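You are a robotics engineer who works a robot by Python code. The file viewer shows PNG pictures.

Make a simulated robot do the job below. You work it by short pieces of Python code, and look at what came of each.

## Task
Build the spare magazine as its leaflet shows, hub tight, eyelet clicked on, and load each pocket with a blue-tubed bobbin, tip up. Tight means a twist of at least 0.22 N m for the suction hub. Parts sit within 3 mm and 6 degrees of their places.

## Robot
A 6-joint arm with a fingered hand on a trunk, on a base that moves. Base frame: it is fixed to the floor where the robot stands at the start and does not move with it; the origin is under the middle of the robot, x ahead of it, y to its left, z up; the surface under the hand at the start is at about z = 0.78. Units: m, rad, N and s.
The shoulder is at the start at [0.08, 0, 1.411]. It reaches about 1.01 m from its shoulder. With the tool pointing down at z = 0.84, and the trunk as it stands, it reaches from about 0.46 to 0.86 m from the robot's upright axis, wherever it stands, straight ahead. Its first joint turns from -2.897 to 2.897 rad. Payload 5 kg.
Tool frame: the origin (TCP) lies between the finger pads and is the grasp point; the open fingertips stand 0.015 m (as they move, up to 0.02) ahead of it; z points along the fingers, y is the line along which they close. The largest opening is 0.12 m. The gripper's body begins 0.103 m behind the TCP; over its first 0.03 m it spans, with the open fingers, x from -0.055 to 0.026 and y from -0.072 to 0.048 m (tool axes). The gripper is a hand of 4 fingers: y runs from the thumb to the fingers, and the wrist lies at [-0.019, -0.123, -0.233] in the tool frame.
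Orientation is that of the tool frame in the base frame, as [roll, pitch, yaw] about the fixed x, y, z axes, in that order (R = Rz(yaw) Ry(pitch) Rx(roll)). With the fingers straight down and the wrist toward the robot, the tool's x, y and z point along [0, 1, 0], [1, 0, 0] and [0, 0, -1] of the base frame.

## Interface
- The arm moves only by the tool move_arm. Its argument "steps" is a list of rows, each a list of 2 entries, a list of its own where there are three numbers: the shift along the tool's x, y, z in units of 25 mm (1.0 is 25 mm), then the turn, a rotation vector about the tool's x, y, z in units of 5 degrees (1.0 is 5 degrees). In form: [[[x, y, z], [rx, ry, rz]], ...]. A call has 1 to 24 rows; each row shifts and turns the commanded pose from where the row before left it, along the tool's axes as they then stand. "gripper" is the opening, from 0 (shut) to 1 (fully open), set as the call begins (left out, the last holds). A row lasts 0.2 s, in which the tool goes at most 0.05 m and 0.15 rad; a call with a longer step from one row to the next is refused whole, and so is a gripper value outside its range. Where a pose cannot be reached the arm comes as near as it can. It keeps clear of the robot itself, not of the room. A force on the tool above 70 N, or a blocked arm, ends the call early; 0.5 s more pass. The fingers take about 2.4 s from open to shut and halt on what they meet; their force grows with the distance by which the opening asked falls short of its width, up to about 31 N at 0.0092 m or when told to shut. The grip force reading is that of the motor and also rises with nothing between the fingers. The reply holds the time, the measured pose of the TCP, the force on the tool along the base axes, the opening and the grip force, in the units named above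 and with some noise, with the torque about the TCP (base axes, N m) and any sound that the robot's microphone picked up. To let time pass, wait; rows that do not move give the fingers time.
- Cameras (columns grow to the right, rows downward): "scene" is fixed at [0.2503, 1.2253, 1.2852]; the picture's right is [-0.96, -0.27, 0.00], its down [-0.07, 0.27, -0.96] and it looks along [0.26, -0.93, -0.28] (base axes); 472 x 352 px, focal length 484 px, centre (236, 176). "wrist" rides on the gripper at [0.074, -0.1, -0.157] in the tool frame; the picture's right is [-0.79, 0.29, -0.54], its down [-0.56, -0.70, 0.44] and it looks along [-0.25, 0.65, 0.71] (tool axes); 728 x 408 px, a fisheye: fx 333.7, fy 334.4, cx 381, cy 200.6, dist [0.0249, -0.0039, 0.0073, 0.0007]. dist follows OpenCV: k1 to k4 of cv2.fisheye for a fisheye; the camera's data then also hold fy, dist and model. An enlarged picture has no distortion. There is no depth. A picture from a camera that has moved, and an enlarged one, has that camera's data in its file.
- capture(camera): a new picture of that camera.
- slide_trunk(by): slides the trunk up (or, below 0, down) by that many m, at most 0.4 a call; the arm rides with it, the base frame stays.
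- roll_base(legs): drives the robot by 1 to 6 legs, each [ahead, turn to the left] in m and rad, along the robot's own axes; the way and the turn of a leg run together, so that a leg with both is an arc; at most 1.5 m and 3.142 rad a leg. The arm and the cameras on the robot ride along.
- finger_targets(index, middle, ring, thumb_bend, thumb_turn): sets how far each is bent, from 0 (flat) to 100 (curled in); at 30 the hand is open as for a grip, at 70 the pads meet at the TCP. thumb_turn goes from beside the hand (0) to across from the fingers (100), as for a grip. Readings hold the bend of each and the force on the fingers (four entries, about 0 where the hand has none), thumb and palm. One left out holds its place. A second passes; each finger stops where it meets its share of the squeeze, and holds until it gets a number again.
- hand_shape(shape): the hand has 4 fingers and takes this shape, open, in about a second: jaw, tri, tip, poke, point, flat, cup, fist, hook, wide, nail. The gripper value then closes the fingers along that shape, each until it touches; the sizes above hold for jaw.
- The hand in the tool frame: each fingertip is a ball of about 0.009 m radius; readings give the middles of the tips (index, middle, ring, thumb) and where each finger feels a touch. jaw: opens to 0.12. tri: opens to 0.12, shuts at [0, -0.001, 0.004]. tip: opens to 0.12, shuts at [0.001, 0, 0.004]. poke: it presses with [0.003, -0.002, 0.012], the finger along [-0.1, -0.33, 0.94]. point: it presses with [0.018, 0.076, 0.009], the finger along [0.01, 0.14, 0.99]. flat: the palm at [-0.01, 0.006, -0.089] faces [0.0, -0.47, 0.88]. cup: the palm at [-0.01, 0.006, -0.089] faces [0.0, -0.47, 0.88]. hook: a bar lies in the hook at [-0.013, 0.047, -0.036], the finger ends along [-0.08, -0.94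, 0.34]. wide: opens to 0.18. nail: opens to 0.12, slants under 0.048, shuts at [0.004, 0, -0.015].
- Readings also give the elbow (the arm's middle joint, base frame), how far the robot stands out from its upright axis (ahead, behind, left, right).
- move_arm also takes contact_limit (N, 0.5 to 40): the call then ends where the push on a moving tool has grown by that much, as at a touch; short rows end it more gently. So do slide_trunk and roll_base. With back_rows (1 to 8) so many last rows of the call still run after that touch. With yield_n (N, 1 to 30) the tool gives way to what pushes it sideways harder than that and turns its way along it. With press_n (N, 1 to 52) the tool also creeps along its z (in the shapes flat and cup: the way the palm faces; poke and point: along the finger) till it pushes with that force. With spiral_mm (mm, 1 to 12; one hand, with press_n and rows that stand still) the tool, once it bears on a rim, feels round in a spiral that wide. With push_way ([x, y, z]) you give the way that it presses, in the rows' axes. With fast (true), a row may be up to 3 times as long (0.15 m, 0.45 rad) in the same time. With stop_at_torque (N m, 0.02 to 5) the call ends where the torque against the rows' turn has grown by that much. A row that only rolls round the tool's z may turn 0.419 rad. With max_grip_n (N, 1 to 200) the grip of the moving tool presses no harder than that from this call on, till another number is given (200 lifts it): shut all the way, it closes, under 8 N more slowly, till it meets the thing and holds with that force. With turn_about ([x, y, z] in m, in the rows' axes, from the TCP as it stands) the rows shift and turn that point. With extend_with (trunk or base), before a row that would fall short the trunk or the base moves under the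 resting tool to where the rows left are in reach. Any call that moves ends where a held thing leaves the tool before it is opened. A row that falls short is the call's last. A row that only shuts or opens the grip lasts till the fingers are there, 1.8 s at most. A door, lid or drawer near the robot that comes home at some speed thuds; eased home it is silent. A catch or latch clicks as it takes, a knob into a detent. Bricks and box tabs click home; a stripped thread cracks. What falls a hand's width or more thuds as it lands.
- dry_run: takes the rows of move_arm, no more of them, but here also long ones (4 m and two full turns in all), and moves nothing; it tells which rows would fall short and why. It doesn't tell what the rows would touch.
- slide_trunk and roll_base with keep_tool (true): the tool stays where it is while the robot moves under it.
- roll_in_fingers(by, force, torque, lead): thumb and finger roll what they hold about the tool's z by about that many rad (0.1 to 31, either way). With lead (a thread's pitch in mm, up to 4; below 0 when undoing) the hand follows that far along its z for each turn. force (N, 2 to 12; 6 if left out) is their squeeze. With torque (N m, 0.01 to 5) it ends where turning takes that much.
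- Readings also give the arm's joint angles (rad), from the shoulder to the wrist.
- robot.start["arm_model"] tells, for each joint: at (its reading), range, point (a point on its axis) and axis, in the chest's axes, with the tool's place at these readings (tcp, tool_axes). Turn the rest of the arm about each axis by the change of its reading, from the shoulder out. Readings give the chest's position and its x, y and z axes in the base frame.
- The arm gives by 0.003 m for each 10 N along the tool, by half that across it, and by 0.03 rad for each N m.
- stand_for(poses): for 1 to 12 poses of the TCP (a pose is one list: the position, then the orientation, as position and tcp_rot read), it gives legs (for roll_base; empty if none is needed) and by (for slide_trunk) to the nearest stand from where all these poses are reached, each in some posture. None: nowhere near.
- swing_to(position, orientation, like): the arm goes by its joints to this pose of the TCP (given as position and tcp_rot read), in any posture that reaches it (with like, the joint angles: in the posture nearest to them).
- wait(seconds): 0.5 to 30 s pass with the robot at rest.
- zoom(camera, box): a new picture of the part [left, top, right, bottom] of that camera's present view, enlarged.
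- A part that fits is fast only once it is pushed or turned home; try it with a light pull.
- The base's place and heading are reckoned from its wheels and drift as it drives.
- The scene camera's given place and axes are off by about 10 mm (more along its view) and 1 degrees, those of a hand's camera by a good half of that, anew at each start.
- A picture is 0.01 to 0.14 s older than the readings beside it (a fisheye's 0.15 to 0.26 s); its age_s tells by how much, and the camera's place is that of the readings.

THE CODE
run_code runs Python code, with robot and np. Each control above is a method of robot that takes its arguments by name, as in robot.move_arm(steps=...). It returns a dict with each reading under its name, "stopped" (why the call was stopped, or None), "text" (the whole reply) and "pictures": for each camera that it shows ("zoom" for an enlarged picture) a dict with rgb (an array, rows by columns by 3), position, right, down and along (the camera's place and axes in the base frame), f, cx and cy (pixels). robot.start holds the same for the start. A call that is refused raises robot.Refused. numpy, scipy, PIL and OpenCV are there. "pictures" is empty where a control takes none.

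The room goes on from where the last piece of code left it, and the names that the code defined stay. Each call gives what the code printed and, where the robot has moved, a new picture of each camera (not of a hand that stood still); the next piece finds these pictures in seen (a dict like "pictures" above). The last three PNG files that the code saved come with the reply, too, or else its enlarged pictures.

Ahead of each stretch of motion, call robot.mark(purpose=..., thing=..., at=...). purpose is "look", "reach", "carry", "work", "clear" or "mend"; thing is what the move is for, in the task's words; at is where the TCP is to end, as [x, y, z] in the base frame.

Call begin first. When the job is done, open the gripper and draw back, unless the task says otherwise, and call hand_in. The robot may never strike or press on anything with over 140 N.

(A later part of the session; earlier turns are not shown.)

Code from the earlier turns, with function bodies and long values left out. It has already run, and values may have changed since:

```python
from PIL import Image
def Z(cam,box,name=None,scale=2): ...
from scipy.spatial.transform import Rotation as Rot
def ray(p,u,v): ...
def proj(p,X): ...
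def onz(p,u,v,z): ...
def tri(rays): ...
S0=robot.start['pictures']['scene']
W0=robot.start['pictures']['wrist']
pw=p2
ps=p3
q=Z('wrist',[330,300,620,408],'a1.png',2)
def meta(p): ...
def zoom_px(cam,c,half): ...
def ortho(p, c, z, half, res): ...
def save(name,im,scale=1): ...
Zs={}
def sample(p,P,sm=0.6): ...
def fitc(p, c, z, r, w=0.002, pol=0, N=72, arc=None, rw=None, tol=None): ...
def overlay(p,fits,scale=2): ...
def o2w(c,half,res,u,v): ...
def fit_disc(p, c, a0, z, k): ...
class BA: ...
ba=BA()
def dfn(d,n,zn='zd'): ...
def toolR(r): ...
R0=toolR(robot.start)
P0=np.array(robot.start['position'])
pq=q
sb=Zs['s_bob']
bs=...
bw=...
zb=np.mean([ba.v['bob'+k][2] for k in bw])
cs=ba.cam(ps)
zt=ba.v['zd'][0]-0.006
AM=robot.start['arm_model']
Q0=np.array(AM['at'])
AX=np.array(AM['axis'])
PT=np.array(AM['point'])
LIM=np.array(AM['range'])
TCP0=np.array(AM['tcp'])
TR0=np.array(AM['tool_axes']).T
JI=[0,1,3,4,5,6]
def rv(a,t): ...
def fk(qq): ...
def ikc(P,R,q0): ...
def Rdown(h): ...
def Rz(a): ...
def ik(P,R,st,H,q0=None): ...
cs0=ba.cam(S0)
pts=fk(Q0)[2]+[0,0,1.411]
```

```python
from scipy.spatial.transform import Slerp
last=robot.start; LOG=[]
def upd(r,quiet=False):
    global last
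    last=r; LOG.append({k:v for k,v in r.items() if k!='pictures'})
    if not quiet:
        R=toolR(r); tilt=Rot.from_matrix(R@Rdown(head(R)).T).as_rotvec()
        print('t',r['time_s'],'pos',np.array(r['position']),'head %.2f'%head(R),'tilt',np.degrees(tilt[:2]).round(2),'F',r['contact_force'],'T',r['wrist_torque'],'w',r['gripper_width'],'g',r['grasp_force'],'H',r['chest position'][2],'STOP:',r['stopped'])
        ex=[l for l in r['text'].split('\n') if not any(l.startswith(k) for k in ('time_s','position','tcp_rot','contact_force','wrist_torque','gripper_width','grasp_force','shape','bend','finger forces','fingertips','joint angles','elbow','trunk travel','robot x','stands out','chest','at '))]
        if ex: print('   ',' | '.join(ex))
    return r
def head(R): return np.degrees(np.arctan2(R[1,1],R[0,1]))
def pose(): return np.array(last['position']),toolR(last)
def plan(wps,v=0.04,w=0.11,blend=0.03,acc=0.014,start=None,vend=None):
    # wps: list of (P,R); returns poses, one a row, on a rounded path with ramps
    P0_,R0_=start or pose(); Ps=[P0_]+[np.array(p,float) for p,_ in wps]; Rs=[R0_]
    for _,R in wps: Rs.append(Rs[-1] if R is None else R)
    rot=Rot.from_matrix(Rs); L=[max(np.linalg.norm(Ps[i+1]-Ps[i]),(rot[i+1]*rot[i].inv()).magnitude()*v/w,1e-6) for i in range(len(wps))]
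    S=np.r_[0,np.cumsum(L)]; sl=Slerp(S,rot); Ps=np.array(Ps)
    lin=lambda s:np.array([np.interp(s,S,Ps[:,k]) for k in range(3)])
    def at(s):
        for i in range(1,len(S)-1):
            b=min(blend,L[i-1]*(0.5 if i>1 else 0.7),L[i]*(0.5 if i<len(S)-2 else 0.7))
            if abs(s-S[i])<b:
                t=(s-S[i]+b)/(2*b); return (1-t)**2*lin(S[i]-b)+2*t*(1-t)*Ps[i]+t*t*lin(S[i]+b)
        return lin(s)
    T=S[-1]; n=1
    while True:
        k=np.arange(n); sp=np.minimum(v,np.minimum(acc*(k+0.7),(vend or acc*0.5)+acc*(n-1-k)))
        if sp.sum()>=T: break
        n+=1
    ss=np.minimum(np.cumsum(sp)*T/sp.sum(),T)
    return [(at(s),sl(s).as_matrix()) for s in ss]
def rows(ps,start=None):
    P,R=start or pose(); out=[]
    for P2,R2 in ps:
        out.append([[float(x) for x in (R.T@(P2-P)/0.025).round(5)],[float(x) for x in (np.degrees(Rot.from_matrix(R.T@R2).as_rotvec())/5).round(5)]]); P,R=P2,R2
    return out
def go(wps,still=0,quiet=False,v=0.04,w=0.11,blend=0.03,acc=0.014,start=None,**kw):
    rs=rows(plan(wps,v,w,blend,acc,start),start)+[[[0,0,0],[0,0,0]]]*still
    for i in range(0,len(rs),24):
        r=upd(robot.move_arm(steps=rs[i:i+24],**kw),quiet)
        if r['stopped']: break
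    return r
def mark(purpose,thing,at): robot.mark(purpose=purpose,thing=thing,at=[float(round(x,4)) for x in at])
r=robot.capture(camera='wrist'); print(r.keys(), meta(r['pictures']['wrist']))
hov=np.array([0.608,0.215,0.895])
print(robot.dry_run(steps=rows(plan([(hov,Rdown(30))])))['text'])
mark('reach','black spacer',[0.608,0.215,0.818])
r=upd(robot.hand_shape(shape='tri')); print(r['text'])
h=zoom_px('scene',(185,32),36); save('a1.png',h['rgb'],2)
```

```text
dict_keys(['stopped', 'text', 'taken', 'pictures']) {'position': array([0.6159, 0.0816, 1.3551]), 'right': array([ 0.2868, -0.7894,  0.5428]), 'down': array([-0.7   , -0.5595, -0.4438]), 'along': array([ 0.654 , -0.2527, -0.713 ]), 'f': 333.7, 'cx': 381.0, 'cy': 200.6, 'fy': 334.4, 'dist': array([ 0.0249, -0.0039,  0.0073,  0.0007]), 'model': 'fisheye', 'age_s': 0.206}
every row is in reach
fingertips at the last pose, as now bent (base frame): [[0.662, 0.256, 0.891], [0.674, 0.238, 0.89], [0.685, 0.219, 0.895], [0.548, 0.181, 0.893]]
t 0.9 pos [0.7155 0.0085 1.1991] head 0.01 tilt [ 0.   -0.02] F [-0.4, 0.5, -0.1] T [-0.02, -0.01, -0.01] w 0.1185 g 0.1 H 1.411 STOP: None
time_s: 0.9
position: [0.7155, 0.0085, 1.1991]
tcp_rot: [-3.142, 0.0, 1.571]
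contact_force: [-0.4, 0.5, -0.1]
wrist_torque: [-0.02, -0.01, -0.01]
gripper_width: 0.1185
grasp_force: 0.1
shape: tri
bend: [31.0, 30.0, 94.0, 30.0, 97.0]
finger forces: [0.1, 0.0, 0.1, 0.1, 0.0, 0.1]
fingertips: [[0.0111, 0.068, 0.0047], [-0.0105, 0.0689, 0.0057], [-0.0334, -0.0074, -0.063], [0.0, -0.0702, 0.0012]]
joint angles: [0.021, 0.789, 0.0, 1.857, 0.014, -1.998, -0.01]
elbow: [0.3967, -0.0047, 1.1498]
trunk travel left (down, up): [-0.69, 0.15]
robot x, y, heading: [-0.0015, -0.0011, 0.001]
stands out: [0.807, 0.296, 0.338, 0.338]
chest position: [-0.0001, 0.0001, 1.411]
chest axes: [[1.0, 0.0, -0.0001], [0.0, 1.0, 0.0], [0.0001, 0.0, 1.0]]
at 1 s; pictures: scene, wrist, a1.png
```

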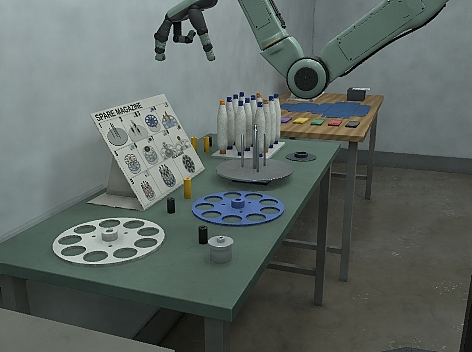

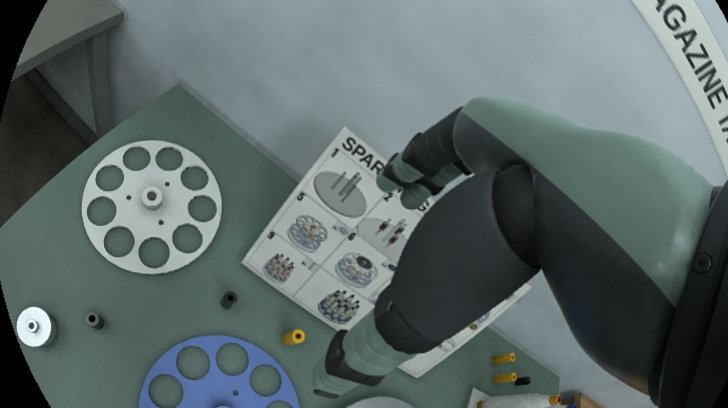

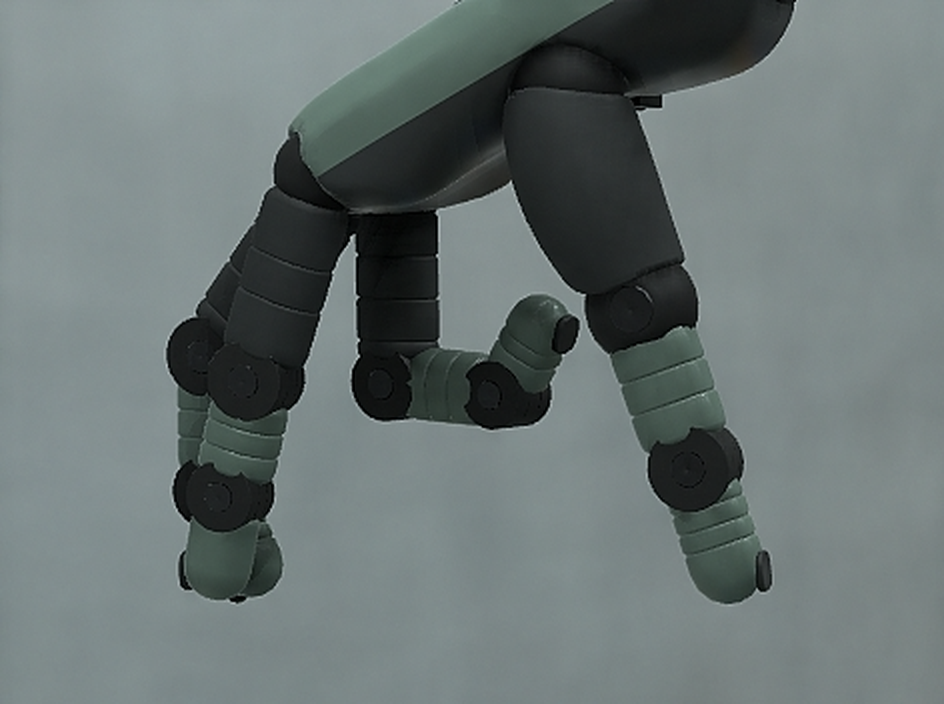

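```python
r=go([((0.612,0.205,0.96),Rdown(30)),(hov,Rdown(30))],gripper=0.42)
print(r['text'])
```

```text
t 3.9 pos [0.6069 0.2148 0.8949] head 30.09 tilt [-0.02  0.03] F [0.1, -0.4, 0.0] T [0.01, -0.03, 0.0] w 0.0506 g 0.1 H 1.411 STOP: None
    joints allow a turn about the tool's z of: [1.92, -1.92]
time_s: 3.9
position: [0.6069, 0.2148, 0.8949]
tcp_rot: [-3.141, 0.0, 2.096]
contact_force: [0.1, -0.4, 0.0]
wrist_torque: [0.01, -0.03, 0.0]
gripper_width: 0.0506
grasp_force: 0.1
shape: tri
bend: [53.0, 53.0, 95.0, 52.0, 100.0]
finger forces: [0.1, 0.1, 0.0, 0.0, 0.1, 0.0]
fingertips: [[0.0106, 0.0339, 0.0049], [-0.0117, 0.0335, 0.0053], [-0.0332, -0.0089, -0.0653], [-0.0003, -0.035, 0.003]]
joint angles: [-0.307, 0.22, 0.0, 1.778, 0.134, -1.367, -0.202]
elbow: [0.1999, 0.0393, 1.0205]
joints allow a turn about the tool's z of: [1.92, -1.92]
trunk travel left (down, up): [-0.69, 0.15]
robot x, y, heading: [-0.0015, -0.0011, 0.001]
stands out: [0.685, 0.296, 0.338, 0.338]
chest position: [-0.0001, 0.0002, 1.411]
chest axes: [[1.0, 0.0, -0.0001], [0.0, 1.0, -0.0001], [0.0001, 0.0001, 1.0]]
at 4 s; pictures: scene, wrist
```

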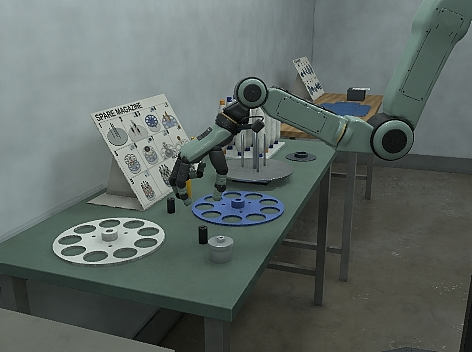

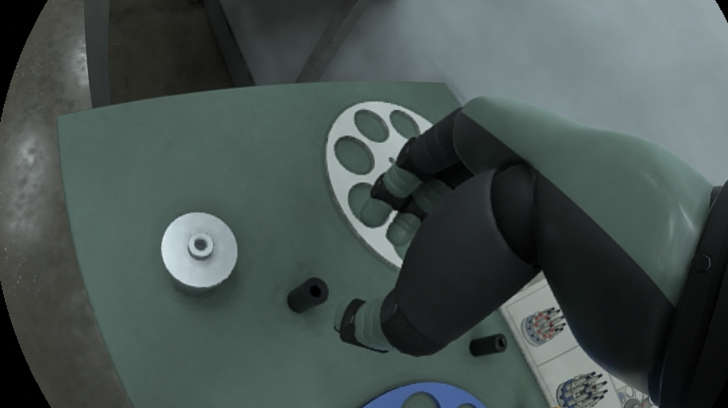

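```python
VIEW='v0'; STAND=None; nview=0
def newview():
    global VIEW,nview,CW
    nview+=1; VIEW='v%d'%nview; ba.var(VIEW,np.zeros(6),[2e-4]*3+[4e-4]*3)
    CW=robot.capture(camera='wrist')['pictures']['wrist']; CW.update(cam='w',view=VIEW,stand=STAND)
def look(cam,X,half,minpx=None):
    base=ba.cam(CW if cam=='w' else S0); c=proj(base,X); d=np.linalg.norm(np.array(X)-base['position'])
    hp=max(half/d*base['f'],minpx or (30 if cam=='s' else 34))
    Wd,Hd=(728,408) if cam=='w' else (472,352)
    if not(-hp*0.7<c[0]<Wd+hp*0.7 and -hp*0.7<c[1]<Hd+hp*0.7): return None
    p=zoom_px('wrist' if cam=='w' else 'scene',c,hp); p.update(cam=cam,view=VIEW,stand=STAND)
    return ba.cam(p)
def tile(ims,name,cols=2,size=None):
    ims=[i for i in ims if i is not None]
    h=max(i.shape[0] for i in ims); w=max(i.shape[1] for i in ims); rws=-(-len(ims)//cols)
    out=np.zeros((h*rws,w*cols,3),np.uint8)
    for k,i in enumerate(ims): out[(k//cols)*h:(k//cols)*h+i.shape[0],(k%cols)*w:(k%cols)*w+i.shape[1]]=i
    Image.fromarray(out).save(name)
def bright(im,g=0.6): return (255*(im/255.)**g).astype(np.uint8)
newview()
V=ba.v
a=look('w',V['blk1']-[0,0,0.015],0.035); b=look('w',V['hub_top']-[0,0,0.015],0.045); c=look('w',V['blk2']-[0,0,0.015],0.035); d=look('w',np.r_[V['white'][:2],0.79],0.13)
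tile([bright(x['rgb']) for x in(a,b,c,d)],'a1.png')
e=look('s',[0.56,0.19,0.98],0.15); save('a2.png',e['rgb'],3)
f=look('s',[0.58,0.25,0.84],0.06); save('a3.png',bright(f['rgb']),3)
```

```text
at 4 s; pictures: a1.png, a2.png, a3.png
```

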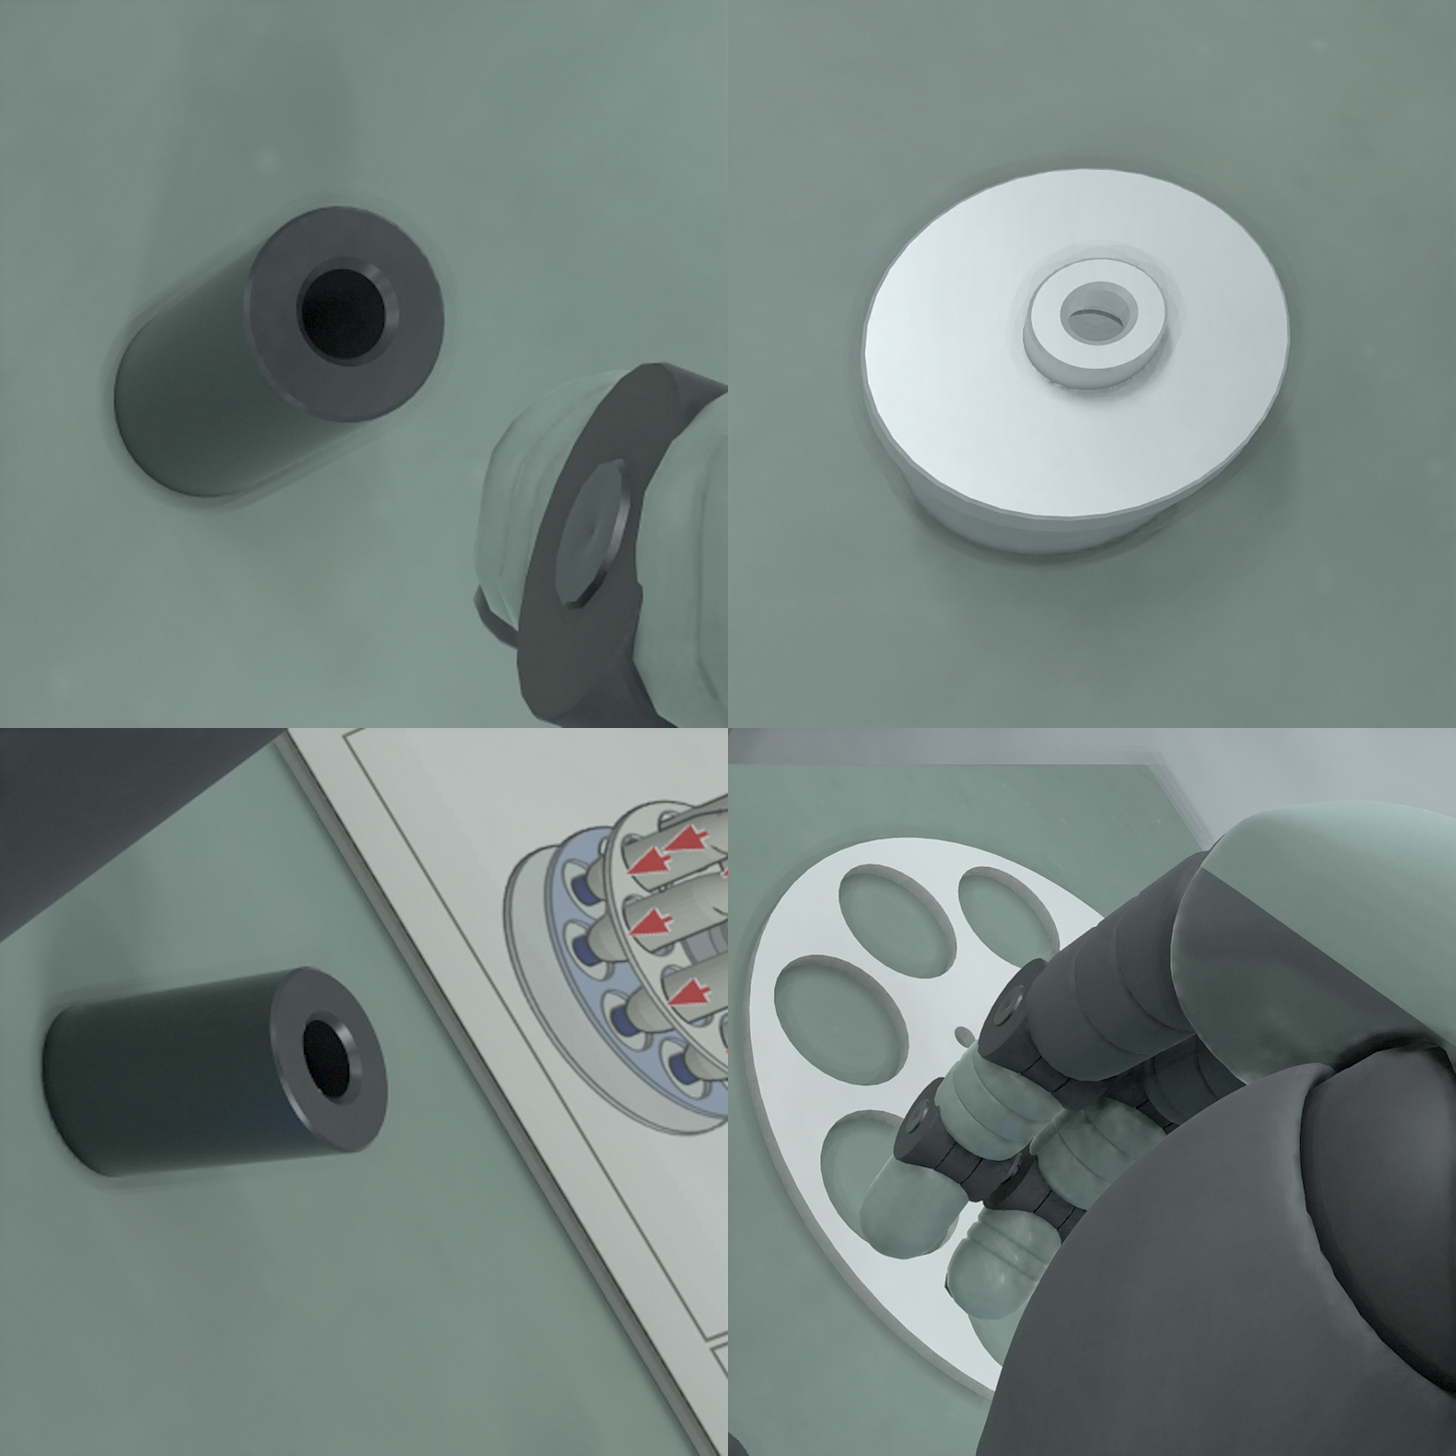

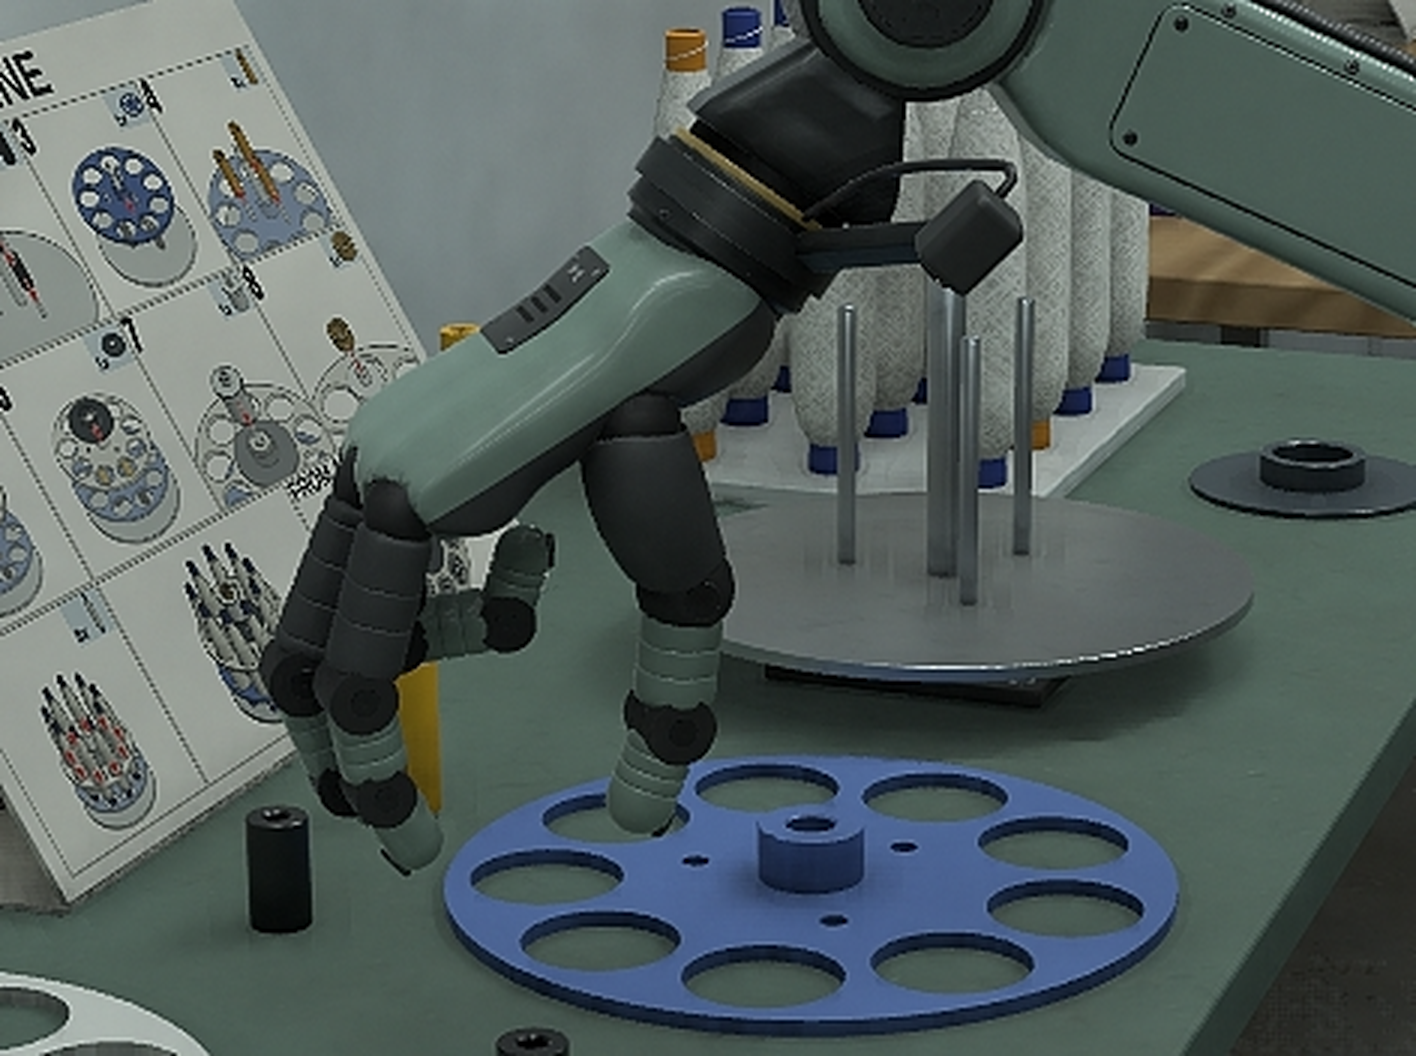

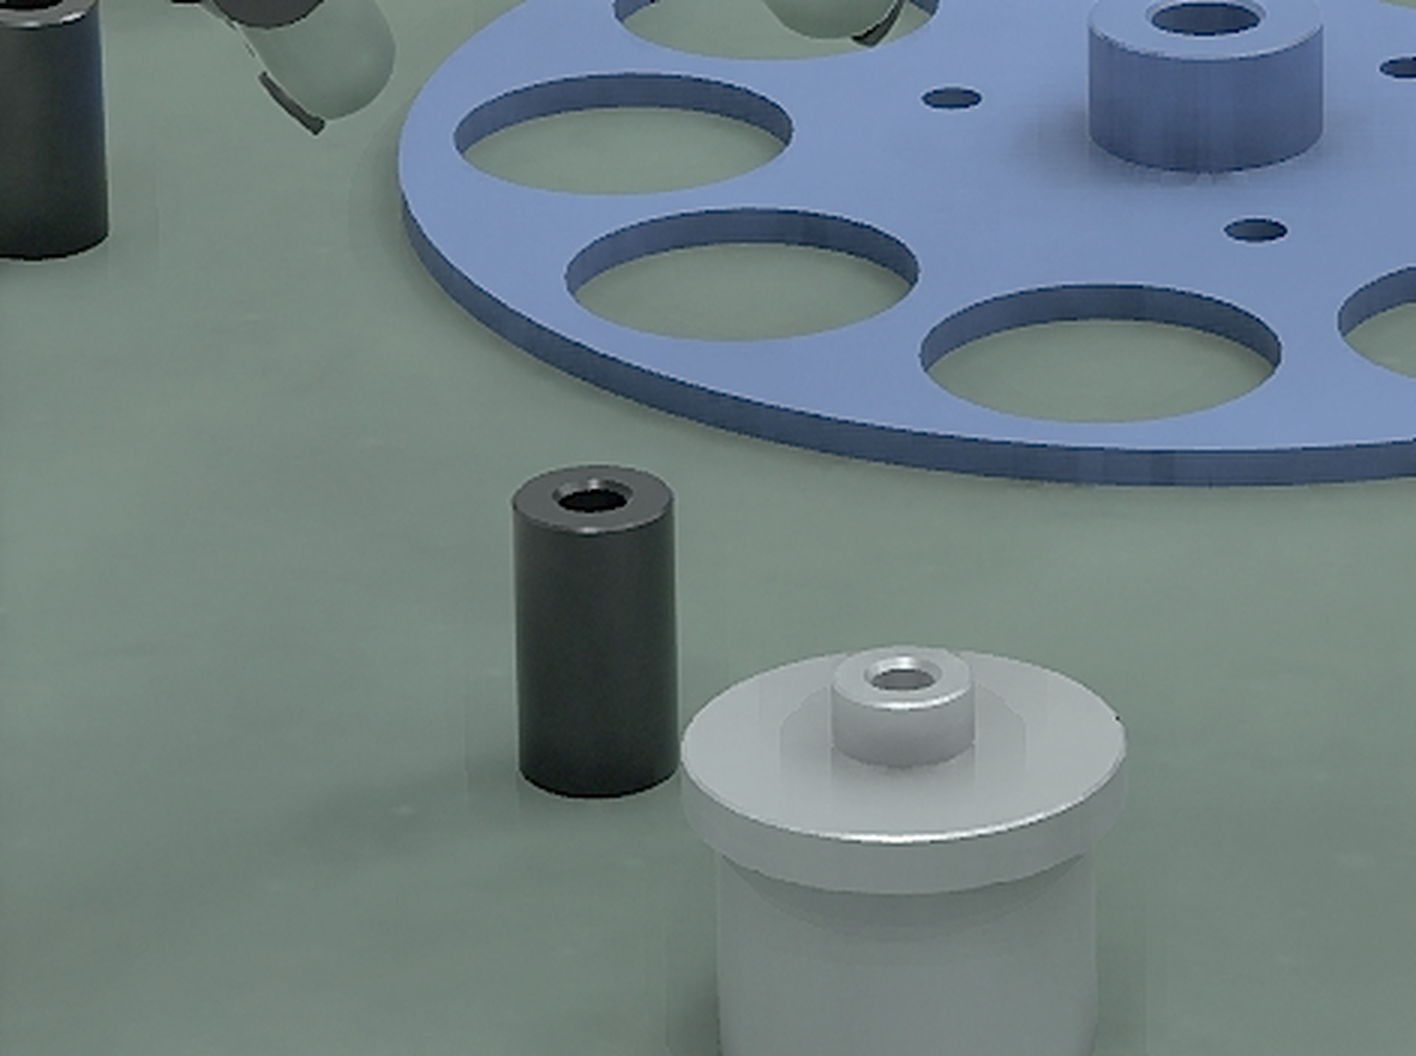

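```python
def PV(n): return lambda V:V[n]
def addpt(p,uv,n,sig=0.0002): ba.add_p(p,uv,PV(n),sig,n+'_'+p['cam']+str(p.get('view')))
def addtip(p,uv,i,sig=0.001):
    P,R=pose(); X=P+R@np.array(last['fingertips'][i]); ba.add_p(p,uv,lambda V:X,sig,'tip%d'%i+p['cam']+VIEW)
addpt(a,(343.5,314.5),'blk1'); addpt(b,(370,313.5),'hub_top'); addpt(c,(327.5,331.5),'blk2')
addpt(f,(594/3,498/3),'blk1',0.0003); addpt(f,(902/3,676/3),'hub_top',0.0003)
addtip(e,(411/3,839/3),0); addtip(e,(641/3,802/3),3); addpt(e,(278/3,817/3),'blk2',0.0005)
addtip(d,(904-728,1214-728),0,0.0007)
ba.solve(3)
def disc_obs(p,name,keys=None,zn='zd',sig=0.0002,w=0.0015,minn=45):
    p=ba.cam(p); fs=[]
    for n in keys or ['p%d'%i for i in range(9)]+['h0','h1','h2']:
        fn=dfn(name,n,zn); cc,z,r=fn(ba.v); u=proj(p,np.r_[cc,z])
        if not(0<u[0]<p['rgb'].shape[1] and 0<u[1]<p['rgb'].shape[0]): continue
        f=fitc(p,cc,z,r,w=w,rw=0.0004,pol=1 if n[0]=='h' else 0)
        px=np.linalg.norm(np.r_[cc,z]-p['position'])/p['f']
        if f and f['n']>=minn and f['rms']<0.3*px+0.00003 and abs(f['r']-r)<0.0006: ba.add_c(f,fn,sig,name+n+p['cam']+VIEW); fs.append(f)
    return fs
fs=disc_obs(d,'white',w=0.003); print(len(fs))
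# close-ups of the same things from the start view
w0=ba.cam(Zs['w_blue']); f0=fitc(w0,ba.v['blk2'],ba.v['blk2'][2],0.0103,pol=1); print(f0['r'],f0['rms'],f0['n'])
addpt(w0,(1229-728,72.5),'blk2',0.0004)
ba.var('zt',[0.788]); ba.var('rsp',[0.0103])
a=ba.cam(a); c=ba.cam(c); f=ba.cam(f); fl=[]
for p,n in((a,'blk1'),(c,'blk2'),(f,'blk1')):
    X=ba.v[n]; az=np.degrees(np.arctan2(*(p['position']-X)[1::-1]))
    ft_=fitc(p,X,X[2],0.0103,pol=1,arc=(az+110,az+250),w=0.001); fb=fitc(p,X,0.788,0.0103,pol=1,arc=(az-70,az+70),w=0.004,rw=0.0003)
    print(n,ft_['c'],ft_['r'],ft_['rms'],fb['c'],fb['r'],fb['rms']); fl.append(overlay(p,[ft_,fb],1))
    ba.add_c(ft_,lambda V,n=n:(V[n][:2],V[n][2]-0.0003,V['rsp'][0]),0.0002,n+'top'); ba.add_c(fb,lambda V,n=n:(V[n][:2],V['zt'][0]+0.0003,V['rsp'][0]),0.0003,n+'bot')
ba.solve(4); ba.show('dS','dW','zd','zt','rsp','disc','blk1','blk2','hub_top','rodA','rodB','rodC','post')
tile(fl+[overlay(d,fs,1)],'a1.png')
```

```text
chi2 63.6 nobs 102 worst [('blk2_wv1', 11.2), ('blk1_wv1', 5.2), ('thumb_w', 2.9), ('hub_top_wv1', 2.1), ('tip3sv1', 1.9), ('mid_w', 1.9)]
4
0.011081588889550756 4.810801398750726e-05 72
blk1 [0.6031 0.2182] 0.011015937491420125 3.1015566894183635e-05 [0.5996 0.2183] 0.010646980533678888 1.900871164838034e-05
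blk2 [0.7539 0.0567] 0.010492110488274529 2.7829921621730915e-05 [0.7507 0.0585] 0.010588523296159207 0.00013222036003996863
blk1 [0.6037 0.2175] 0.010463936731569382 7.439948488240759e-05 [0.6023 0.2206] 0.01201984540028361 0.0002901732286348836
chi2 74.0 nobs 113 worst [('blk1bot', 5.5), ('thumb_w', 3.5), ('tip3sv1', 2.9), ('mid_w', 2.4), ('blk2top', 1.9), ('blk1top', 1.9)]
dS [ 0.0116  0.0041  0.0054 -0.0255 -0.0016  0.0036] +- [0.0025 0.001  0.0017 0.0006 0.002  0.0008]
dW [ 0.0069  0.0039 -0.0015  0.0081 -0.0009 -0.0057] +- [0.0005 0.0006 0.0008 0.0015 0.0012 0.0016]
zd [0.7838] +- [0.0008]
zt [0.7854] +- [0.0008]
rsp [0.0115] +- [0.0001]
disc [0.0444 0.0049 0.0948 0.0276] +- [0.0001 0.     0.0001 0.    ]
blk1 [0.6029 0.2181 0.818 ] +- [0.0006 0.0005 0.0008]
blk2 [0.7545 0.0561 0.8175] +- [0.0006 0.0007 0.0008]
hub_top [0.5383 0.2849 0.8291] +- [0.0007 0.0006 0.0008]
rodA [ 0.6461 -0.3068  0.9289] +- [0.0012 0.0021 0.0015]
rodB [ 0.5828 -0.2658  0.9278] +- [0.0011 0.0019 0.0014]
rodC [ 0.5766 -0.3415  0.9281] +- [0.0012 0.0022 0.0015]
post [ 0.6017 -0.3015  0.966 ] +- [0.0012 0.0021 0.0014]
at 4 s; pictures: a1.png
```

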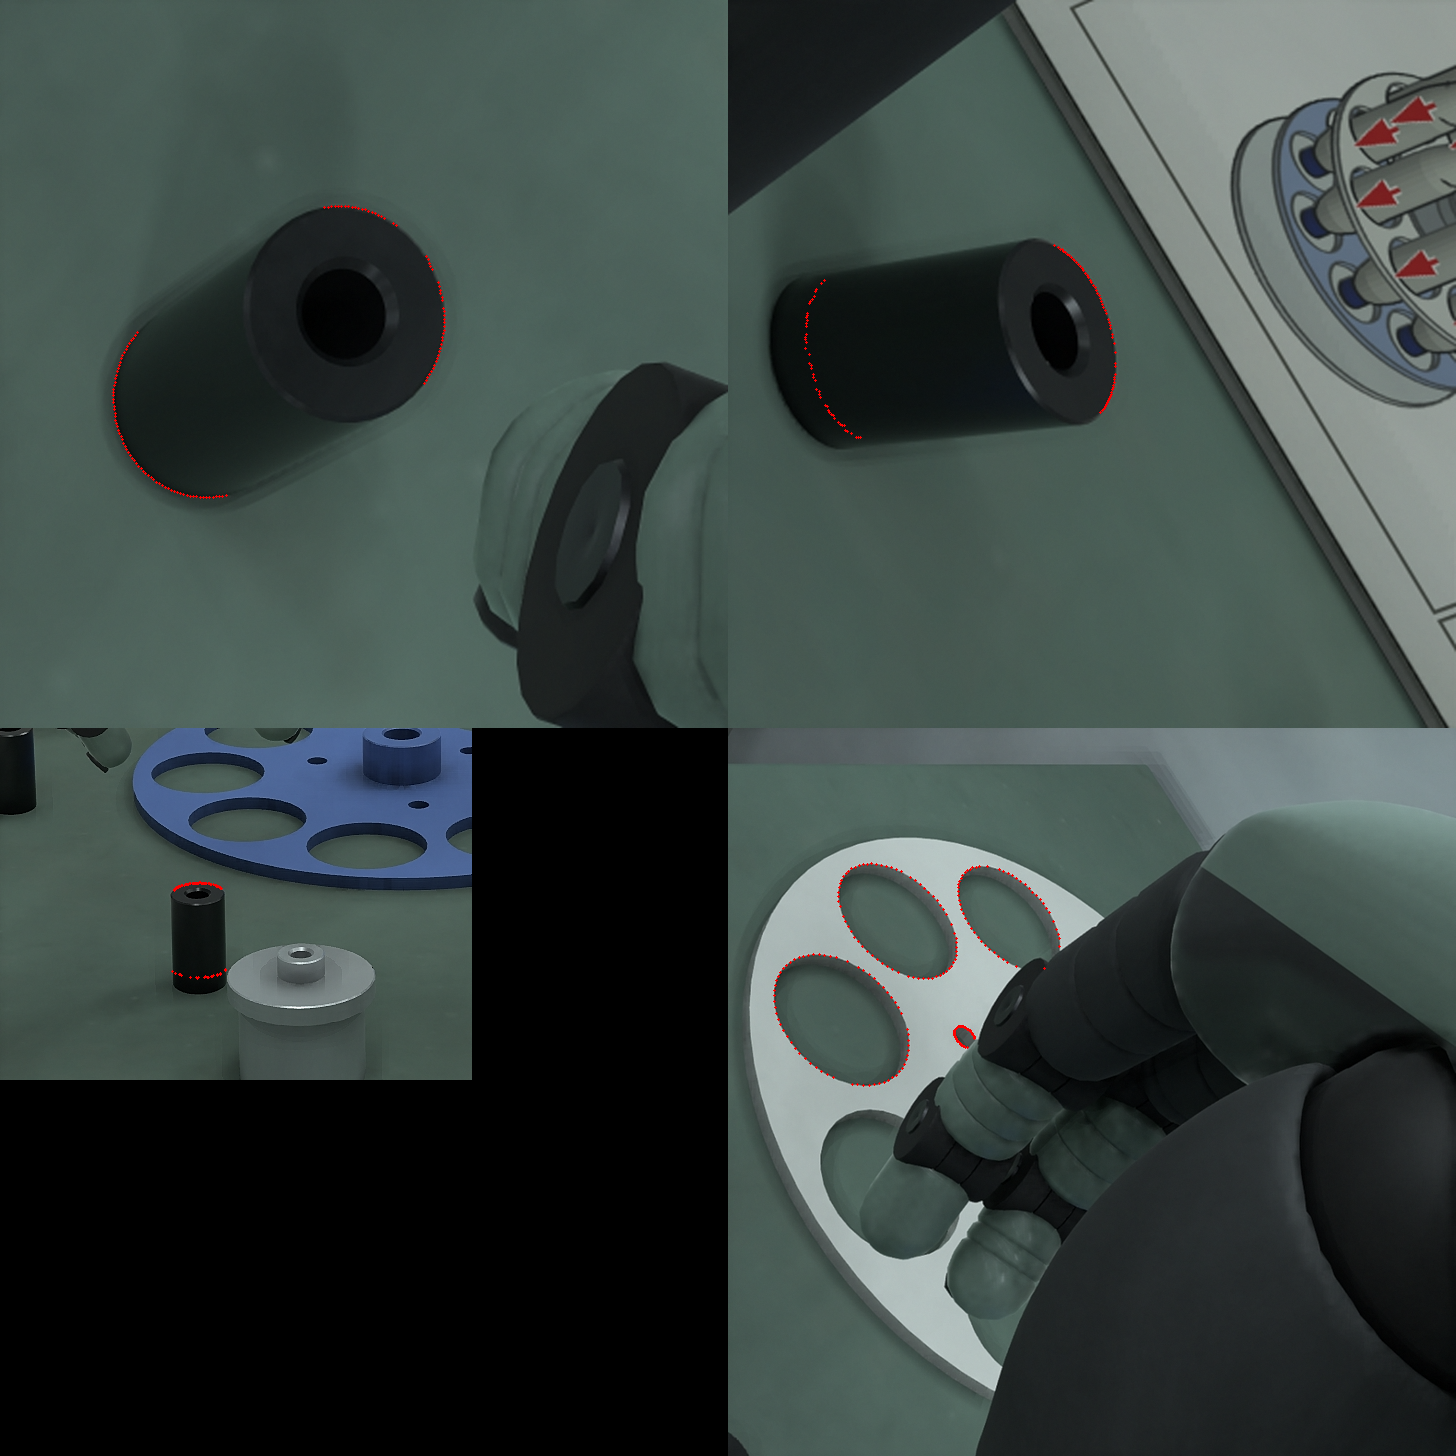

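```python
ba.obs=[o for o in ba.obs if not o['name'].endswith('bot')]
ba.solve(3); ba.v['zt'][:]=ba.v['zd'][0]-0.006; fl=[]
for p,n in((a,'blk1'),(c,'blk2'),(f,'blk1')):
    p=ba.cam(p); X=ba.v[n]; az=np.degrees(np.arctan2(*(p['position']-X)[1::-1]))
    fb=fitc(p,X,ba.v['zt'][0],0.0108,pol=1,arc=(az-70,az+70),w=0.003,rw=0.0003)
    print(n,X,fb['c'],fb['r'],fb['rms']); fl.append(overlay(p,[fb],1))
    ba.add_c(fb,lambda V,n=n:(V[n][:2],V['zt'][0]+0.0003,V['rsp'][0]),0.0003,n+'bot')
ba.solve(4); ba.show('dS','dW','v0','v1','zd','zt','rsp','disc','blk1','blk2','hub_top','rodA','rodB','rodC','post')
print([(o['name'],round(o['chi'],1)) for o in ba.obs if o['chi']>1])
tile(fl,'a1.png',3)
```

```text
chi2 56.4 nobs 110 worst [('thumb_w', 3.6), ('tip3sv1', 2.9), ('mid_w', 2.4), ('blk2w', 1.6), ('blk2top', 1.5), ('tip0sv1', 1.4)]
blk1 [0.6031 0.2182 0.8181] [0.6039 0.2182] 0.01107955710356811 2.000478963954657e-05
blk2 [0.7546 0.056  0.8176] [0.755  0.0559] 0.01096473173584156 3.764720156234278e-05
blk1 [0.6031 0.2182 0.8181] [0.6037 0.2175] 0.010773363571500065 0.0001172115331068915
chi2 60.2 nobs 113 worst [('thumb_w', 3.6), ('tip3sv1', 2.8), ('mid_w', 2.4), ('blk1_wv1', 1.8), ('blk2_wv1', 1.8), ('blk2w', 1.6)]
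dS [ 0.0108  0.0041  0.0051 -0.0255 -0.001   0.0037] +- [0.0025 0.001  0.0017 0.0006 0.002  0.0008]
dW [ 0.0068  0.0038 -0.0017  0.008  -0.0007 -0.0052] +- [0.0005 0.0006 0.0008 0.0015 0.0012 0.0016]
v0 [-0.0001  0.0001 -0.0003  0.0002  0.0003 -0.0001] +- [0.0003 0.0003 0.0003 0.0006 0.0006 0.0005]
v1 [ 0.     -0.      0.0001 -0.     -0.0002  0.0001] +- [0.0002 0.0002 0.0002 0.0004 0.0004 0.0004]
zd [0.7838] +- [0.0008]
zt [0.7781] +- [0.0008]
rsp [0.0111] +- [0.0001]
disc [0.0444 0.0049 0.0948 0.0276] +- [0.0001 0.     0.0001 0.    ]
blk1 [0.6033 0.2182 0.8181] +- [0.0006 0.0005 0.0007]
blk2 [0.7545 0.056  0.8178] +- [0.0006 0.0007 0.0008]
hub_top [0.5383 0.2851 0.829 ] +- [0.0007 0.0006 0.0008]
rodA [ 0.646  -0.3068  0.9289] +- [0.0012 0.0021 0.0015]
rodB [ 0.5827 -0.2657  0.9278] +- [0.0011 0.0019 0.0014]
rodC [ 0.5764 -0.3415  0.9281] +- [0.0012 0.0022 0.0015]
post [ 0.6015 -0.3014  0.966 ] +- [0.0012 0.0021 0.0014]
[('whitesp8', 1.3), ('thumb_s', 1.4), ('blue_bossw', 1.3), ('blue_bosss', 1.3), ('blk2w', 1.6), ('blk2s', 1.1), ('index_w', 1.2), ('mid_w', 2.4), ('thumb_w', 3.6), ('blk3s', 1.2), ('blk1_wv1', 1.8), ('blk2_wv1', 1.8), ('tip0sv1', 1.4), ('tip3sv1', 2.8), ('tip0wv1', 1.4), ('blk2top', 1.3), ('blk1top', 1.1), ('blk1bot', 1.3)]
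at 4 s; pictures: none, as the robot has not moved
```

```python
ZR=[[0,0,0],[0,0,0]]
def grip(g,n=1,quiet=False,**kw): return upd(robot.move_arm(steps=[ZR]*n,gripper=g,**kw),quiet)
Rg=Rdown(30); off=np.array([-0.0005,0.001,0])
Pg=np.r_[ba.v['blk1'][:2],0.809]-Rg@off
mark('reach','black spacer',Pg)
r=go([(Pg+[0,0,0.04],Rg),(Pg,Rg)],v=0.025,gripper=0.33)
print('err mm',(np.array(r['position'])-Pg)*1000, r['fingertips'])
newview(); a=look('w',ba.v['blk1']-[0,0,0.012],0.04); f=look('s',ba.v['blk1'],0.06)
save('a1.png',bright(a['rgb']),1.5); save('a2.png',bright(f['rgb']),2)
```

```text
t 5.3 pos [0.6022 0.2159 0.8086] head 30.09 tilt [-0.02  0.03] F [0.0, 0.1, -1.1] T [0.02, -0.02, -0.02] w 0.0384 g 0.0 H 1.411 STOP: None
    joints allow a turn about the tool's z of: [2.443, -1.92]
err mm [-0.0208 -2.2243 -0.4   ] [[0.0114, 0.0289, 0.0048], [-0.0122, 0.0282, 0.0057], [-0.0332, -0.0089, -0.0653], [-0.0005, -0.0289, 0.0035]]
at 5 s; pictures: scene, wrist, a1.png, a2.png
```

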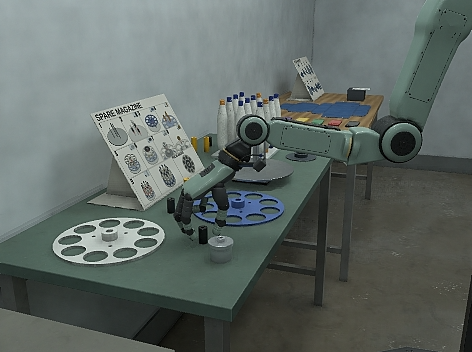

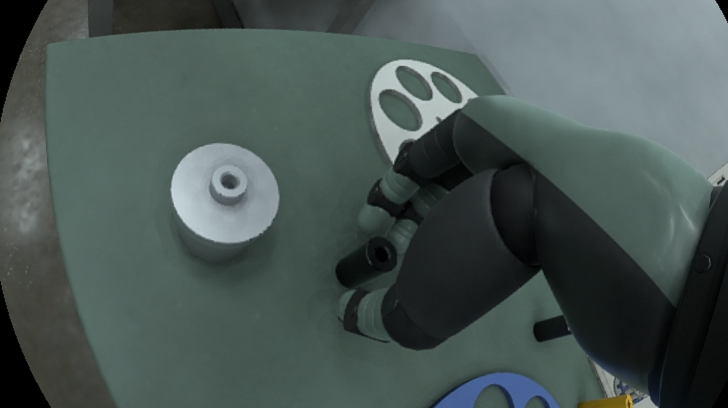

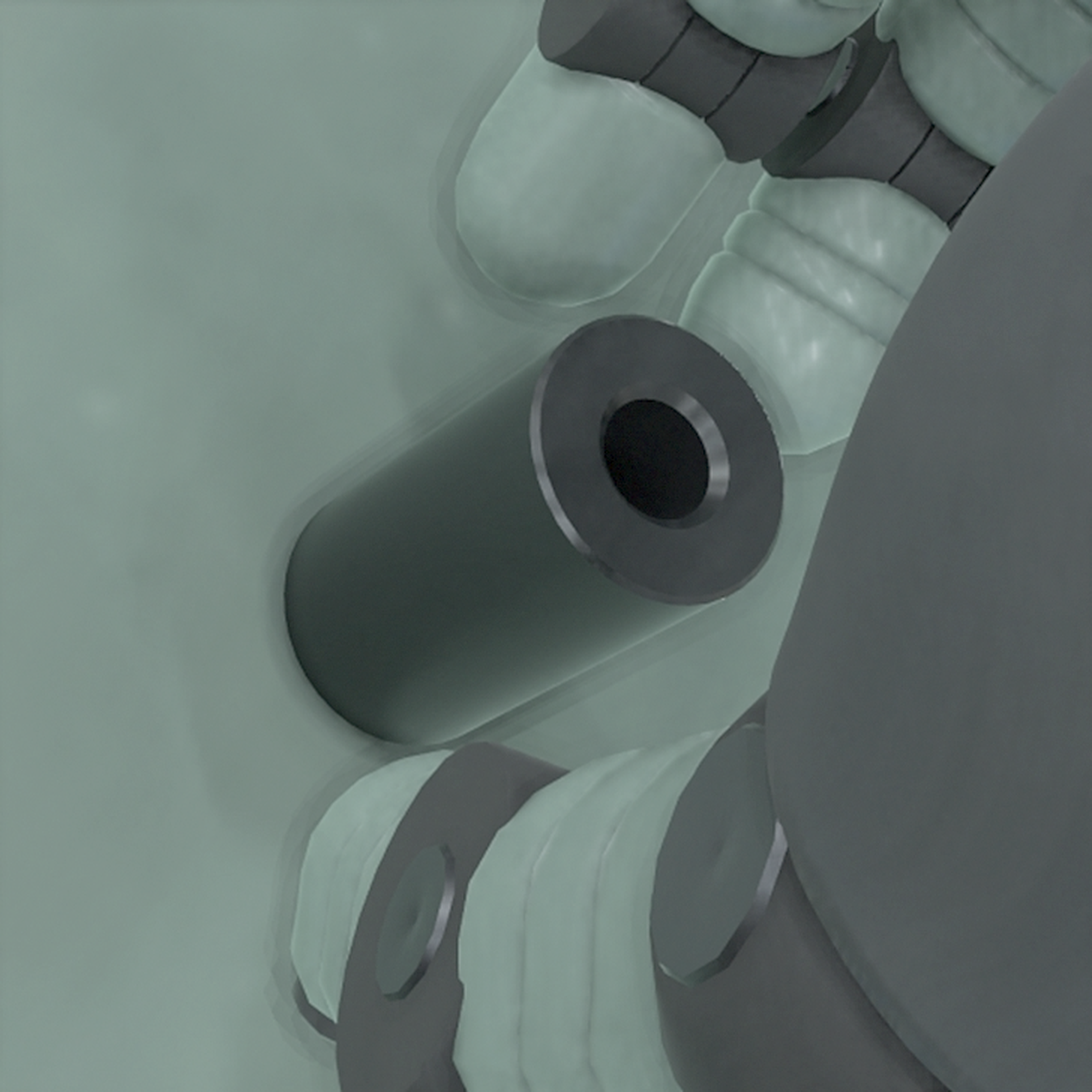

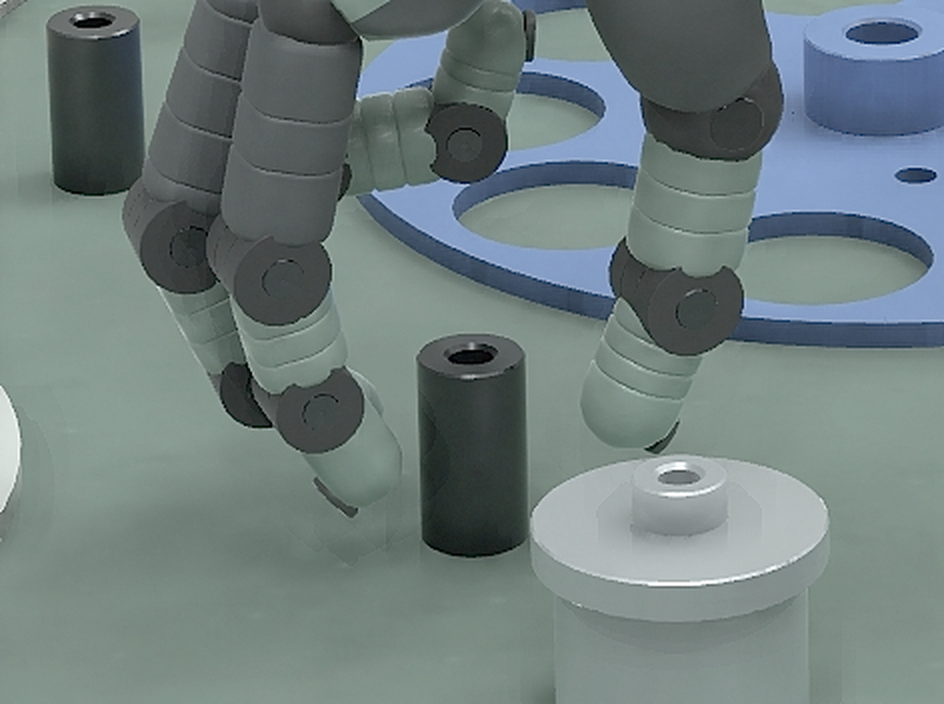

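```python
X=ba.v['blk1']
print('pred',proj(a,X)*1.5,'seen (657,460)')
addpt(a,(657/1.5,460/1.5),'blk1',0.00015)
az=np.degrees(np.arctan2(*(a['position']-X)[1::-1]))
fb=fitc(a,X,ba.v['zt'][0],0.011,pol=1,arc=(az-70,az+70),w=0.002,rw=0.0003); print(fb['c'],fb['r'],fb['rms'])
ba.add_c(fb,lambda V,n='blk1':(V[n][:2],V['zt'][0]+0.0003,V['rsp'][0]),0.0002,'blk1bot2')
b=look('w',ba.v['hub_top'],0.04); print('hub pred',proj(b,ba.v['hub_top']))
fh=fitc(b,ba.v['hub_top'],ba.v['hub_top'][2],0.0085,w=0.002); print(fh['c'],fh['r'],fh['rms'],fh['n'])
d=look('w',np.r_[ba.v['white'][:2]+[0,0.06],0.784],0.09); fs=disc_obs(d,'white',w=0.003); print(len(fs))
tile([overlay(b,[fh],1),overlay(d,fs,1)],'a1.png')
def camtcp(p):
    m=p.get('raw',p); Rm=np.stack([m['right'],m['down'],m['along']],1); return m['position'],Rm
P,R=pose(); pc,Rc=camtcp(CW); print('cam in tool',R.T@(pc-P)); pc,Rc=camtcp(W0); print(R0.T@(pc-P0))
print(fk(np.array(last['joint angles']))[0]+last['chest position'],last['position'],last['joint angles'])
```

```text
pred [636.5353 468.8825] seen (657,460)
[0.6062 0.2179] 0.01121490175589133 1.930775418061273e-05
hub pred [417.9901 375.9608]
[0.5402 0.2859] 0.008702853415029261 1.9645723303488998e-05 69
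1
cam in tool [ 0.0732 -0.1007 -0.1581]
[ 0.0732 -0.0996 -0.1561]
[0.6023 0.2159 0.8091] [0.6022, 0.2159, 0.8086] [-0.312, 0.168, 0.0, 1.592, 0.141, -1.129, -0.232]
at 5 s; pictures: a1.png
```

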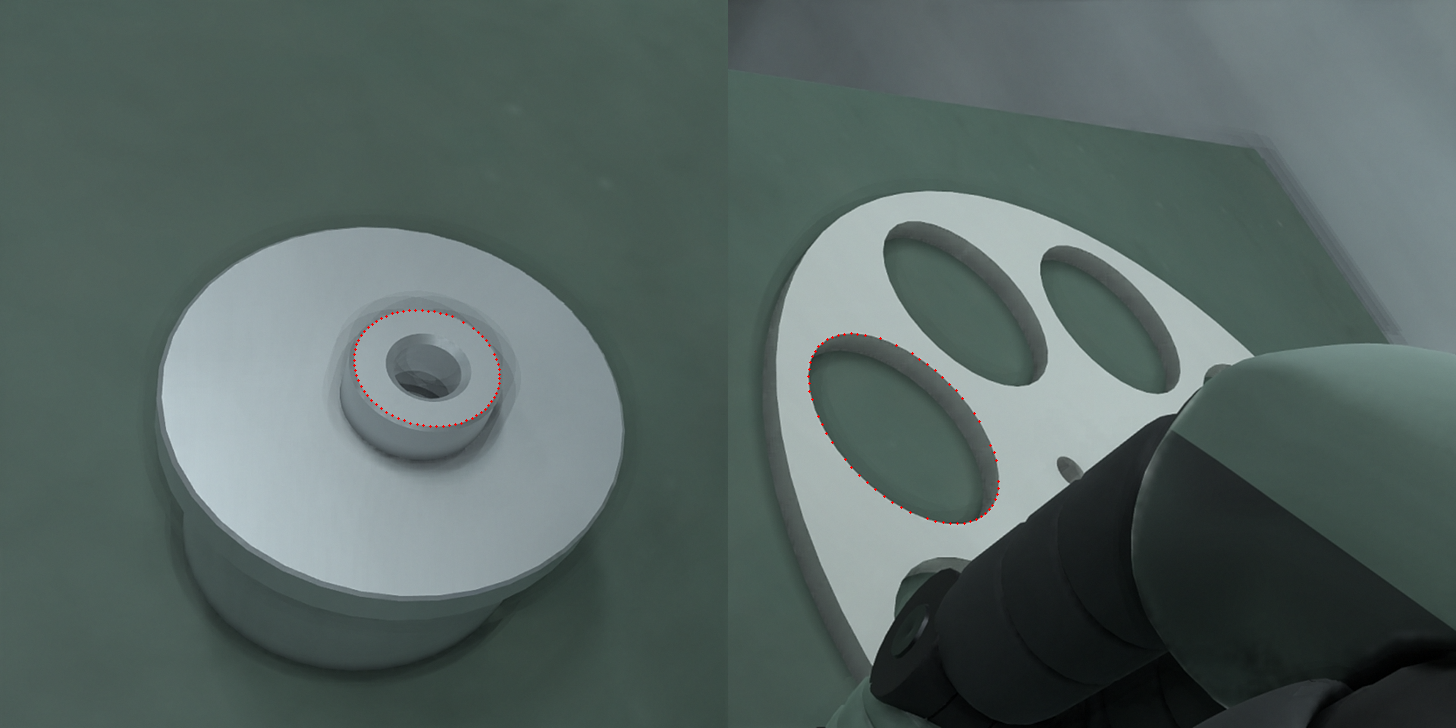

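```python
def mount():
    P,R=pose(); pc,Rc=camtcp(CW); return R.T@(pc-P), np.degrees(Rot.from_matrix((R.T@Rc)@(R0.T@camtcp(W0)[1]).T).as_rotvec())
print(mount(), CW['age_s'])
print('seen',meta(seen['wrist']))
r=upd(robot.wait(seconds=0.5)); newview(); print(mount(),meta(CW))
a2=look('w',ba.v['blk1']-[0,0,0.012],0.04)
for p in(a,a2):
    fb=fitc(p,X,ba.v['zt'][0],0.011,pol=1,arc=(az-70,az+70),w=0.003,rw=0.0003); print(fb['c'],fb['r'],fb['rms'],fb['uv'].mean(0),p['cx'],p['cy'],p['f'])
```

```text
(array([ 0.0732, -0.1007, -0.1581]), array([ 0.0277,  0.0964, -0.1531])) 0.21
seen {'position': array([0.4785, 0.2288, 0.9668]), 'right': array([ 0.6464, -0.538 ,  0.5411]), 'down': array([-0.324 , -0.8355, -0.4437]), 'along': array([ 0.6907,  0.1115, -0.7144]), 'f': 333.7, 'cx': 381.0, 'cy': 200.6, 'fy': 334.4, 'dist': array([ 0.0249, -0.0039,  0.0073,  0.0007]), 'model': 'fisheye', 'age_s': 0.21}
t 5.8 pos [0.6021 0.2159 0.8089] head 30.09 tilt [ 0.05 -0.08] F [-0.6, -0.1, 0.2] T [0.01, 0.0, -0.01] w 0.0384 g 0.0 H 1.411 STOP: None
    mean force: [0.4, 0.01, 0.34]
(array([ 0.0732, -0.1004, -0.1583]), array([ 0.0895,  0.0661, -0.1343])) {'position': array([0.4783, 0.2288, 0.967 ]), 'right': array([ 0.6456, -0.5383,  0.5418]), 'down': array([-0.3237, -0.8354, -0.4442]), 'along': array([ 0.6917,  0.1113, -0.7136]), 'f': 333.7, 'cx': 381.0, 'cy': 200.6, 'fy': 334.4, 'dist': array([ 0.0249, -0.0039,  0.0073,  0.0007]), 'model': 'fisheye', 'age_s': 0.221, 'cam': 'w', 'view': 'v3', 'stand': None}
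[0.6062 0.2179] 0.011218720967035398 2.053554728146902e-05 [213.7333 434.5352] 432.7 18.8 1761.6
[0.6079 0.2168] 0.011814537171625266 6.947066093198877e-05 [235.2918 448.1931] 434.9 21.7 1748.3
at 6 s; pictures: scene, wrist, 046_zoom.png
```

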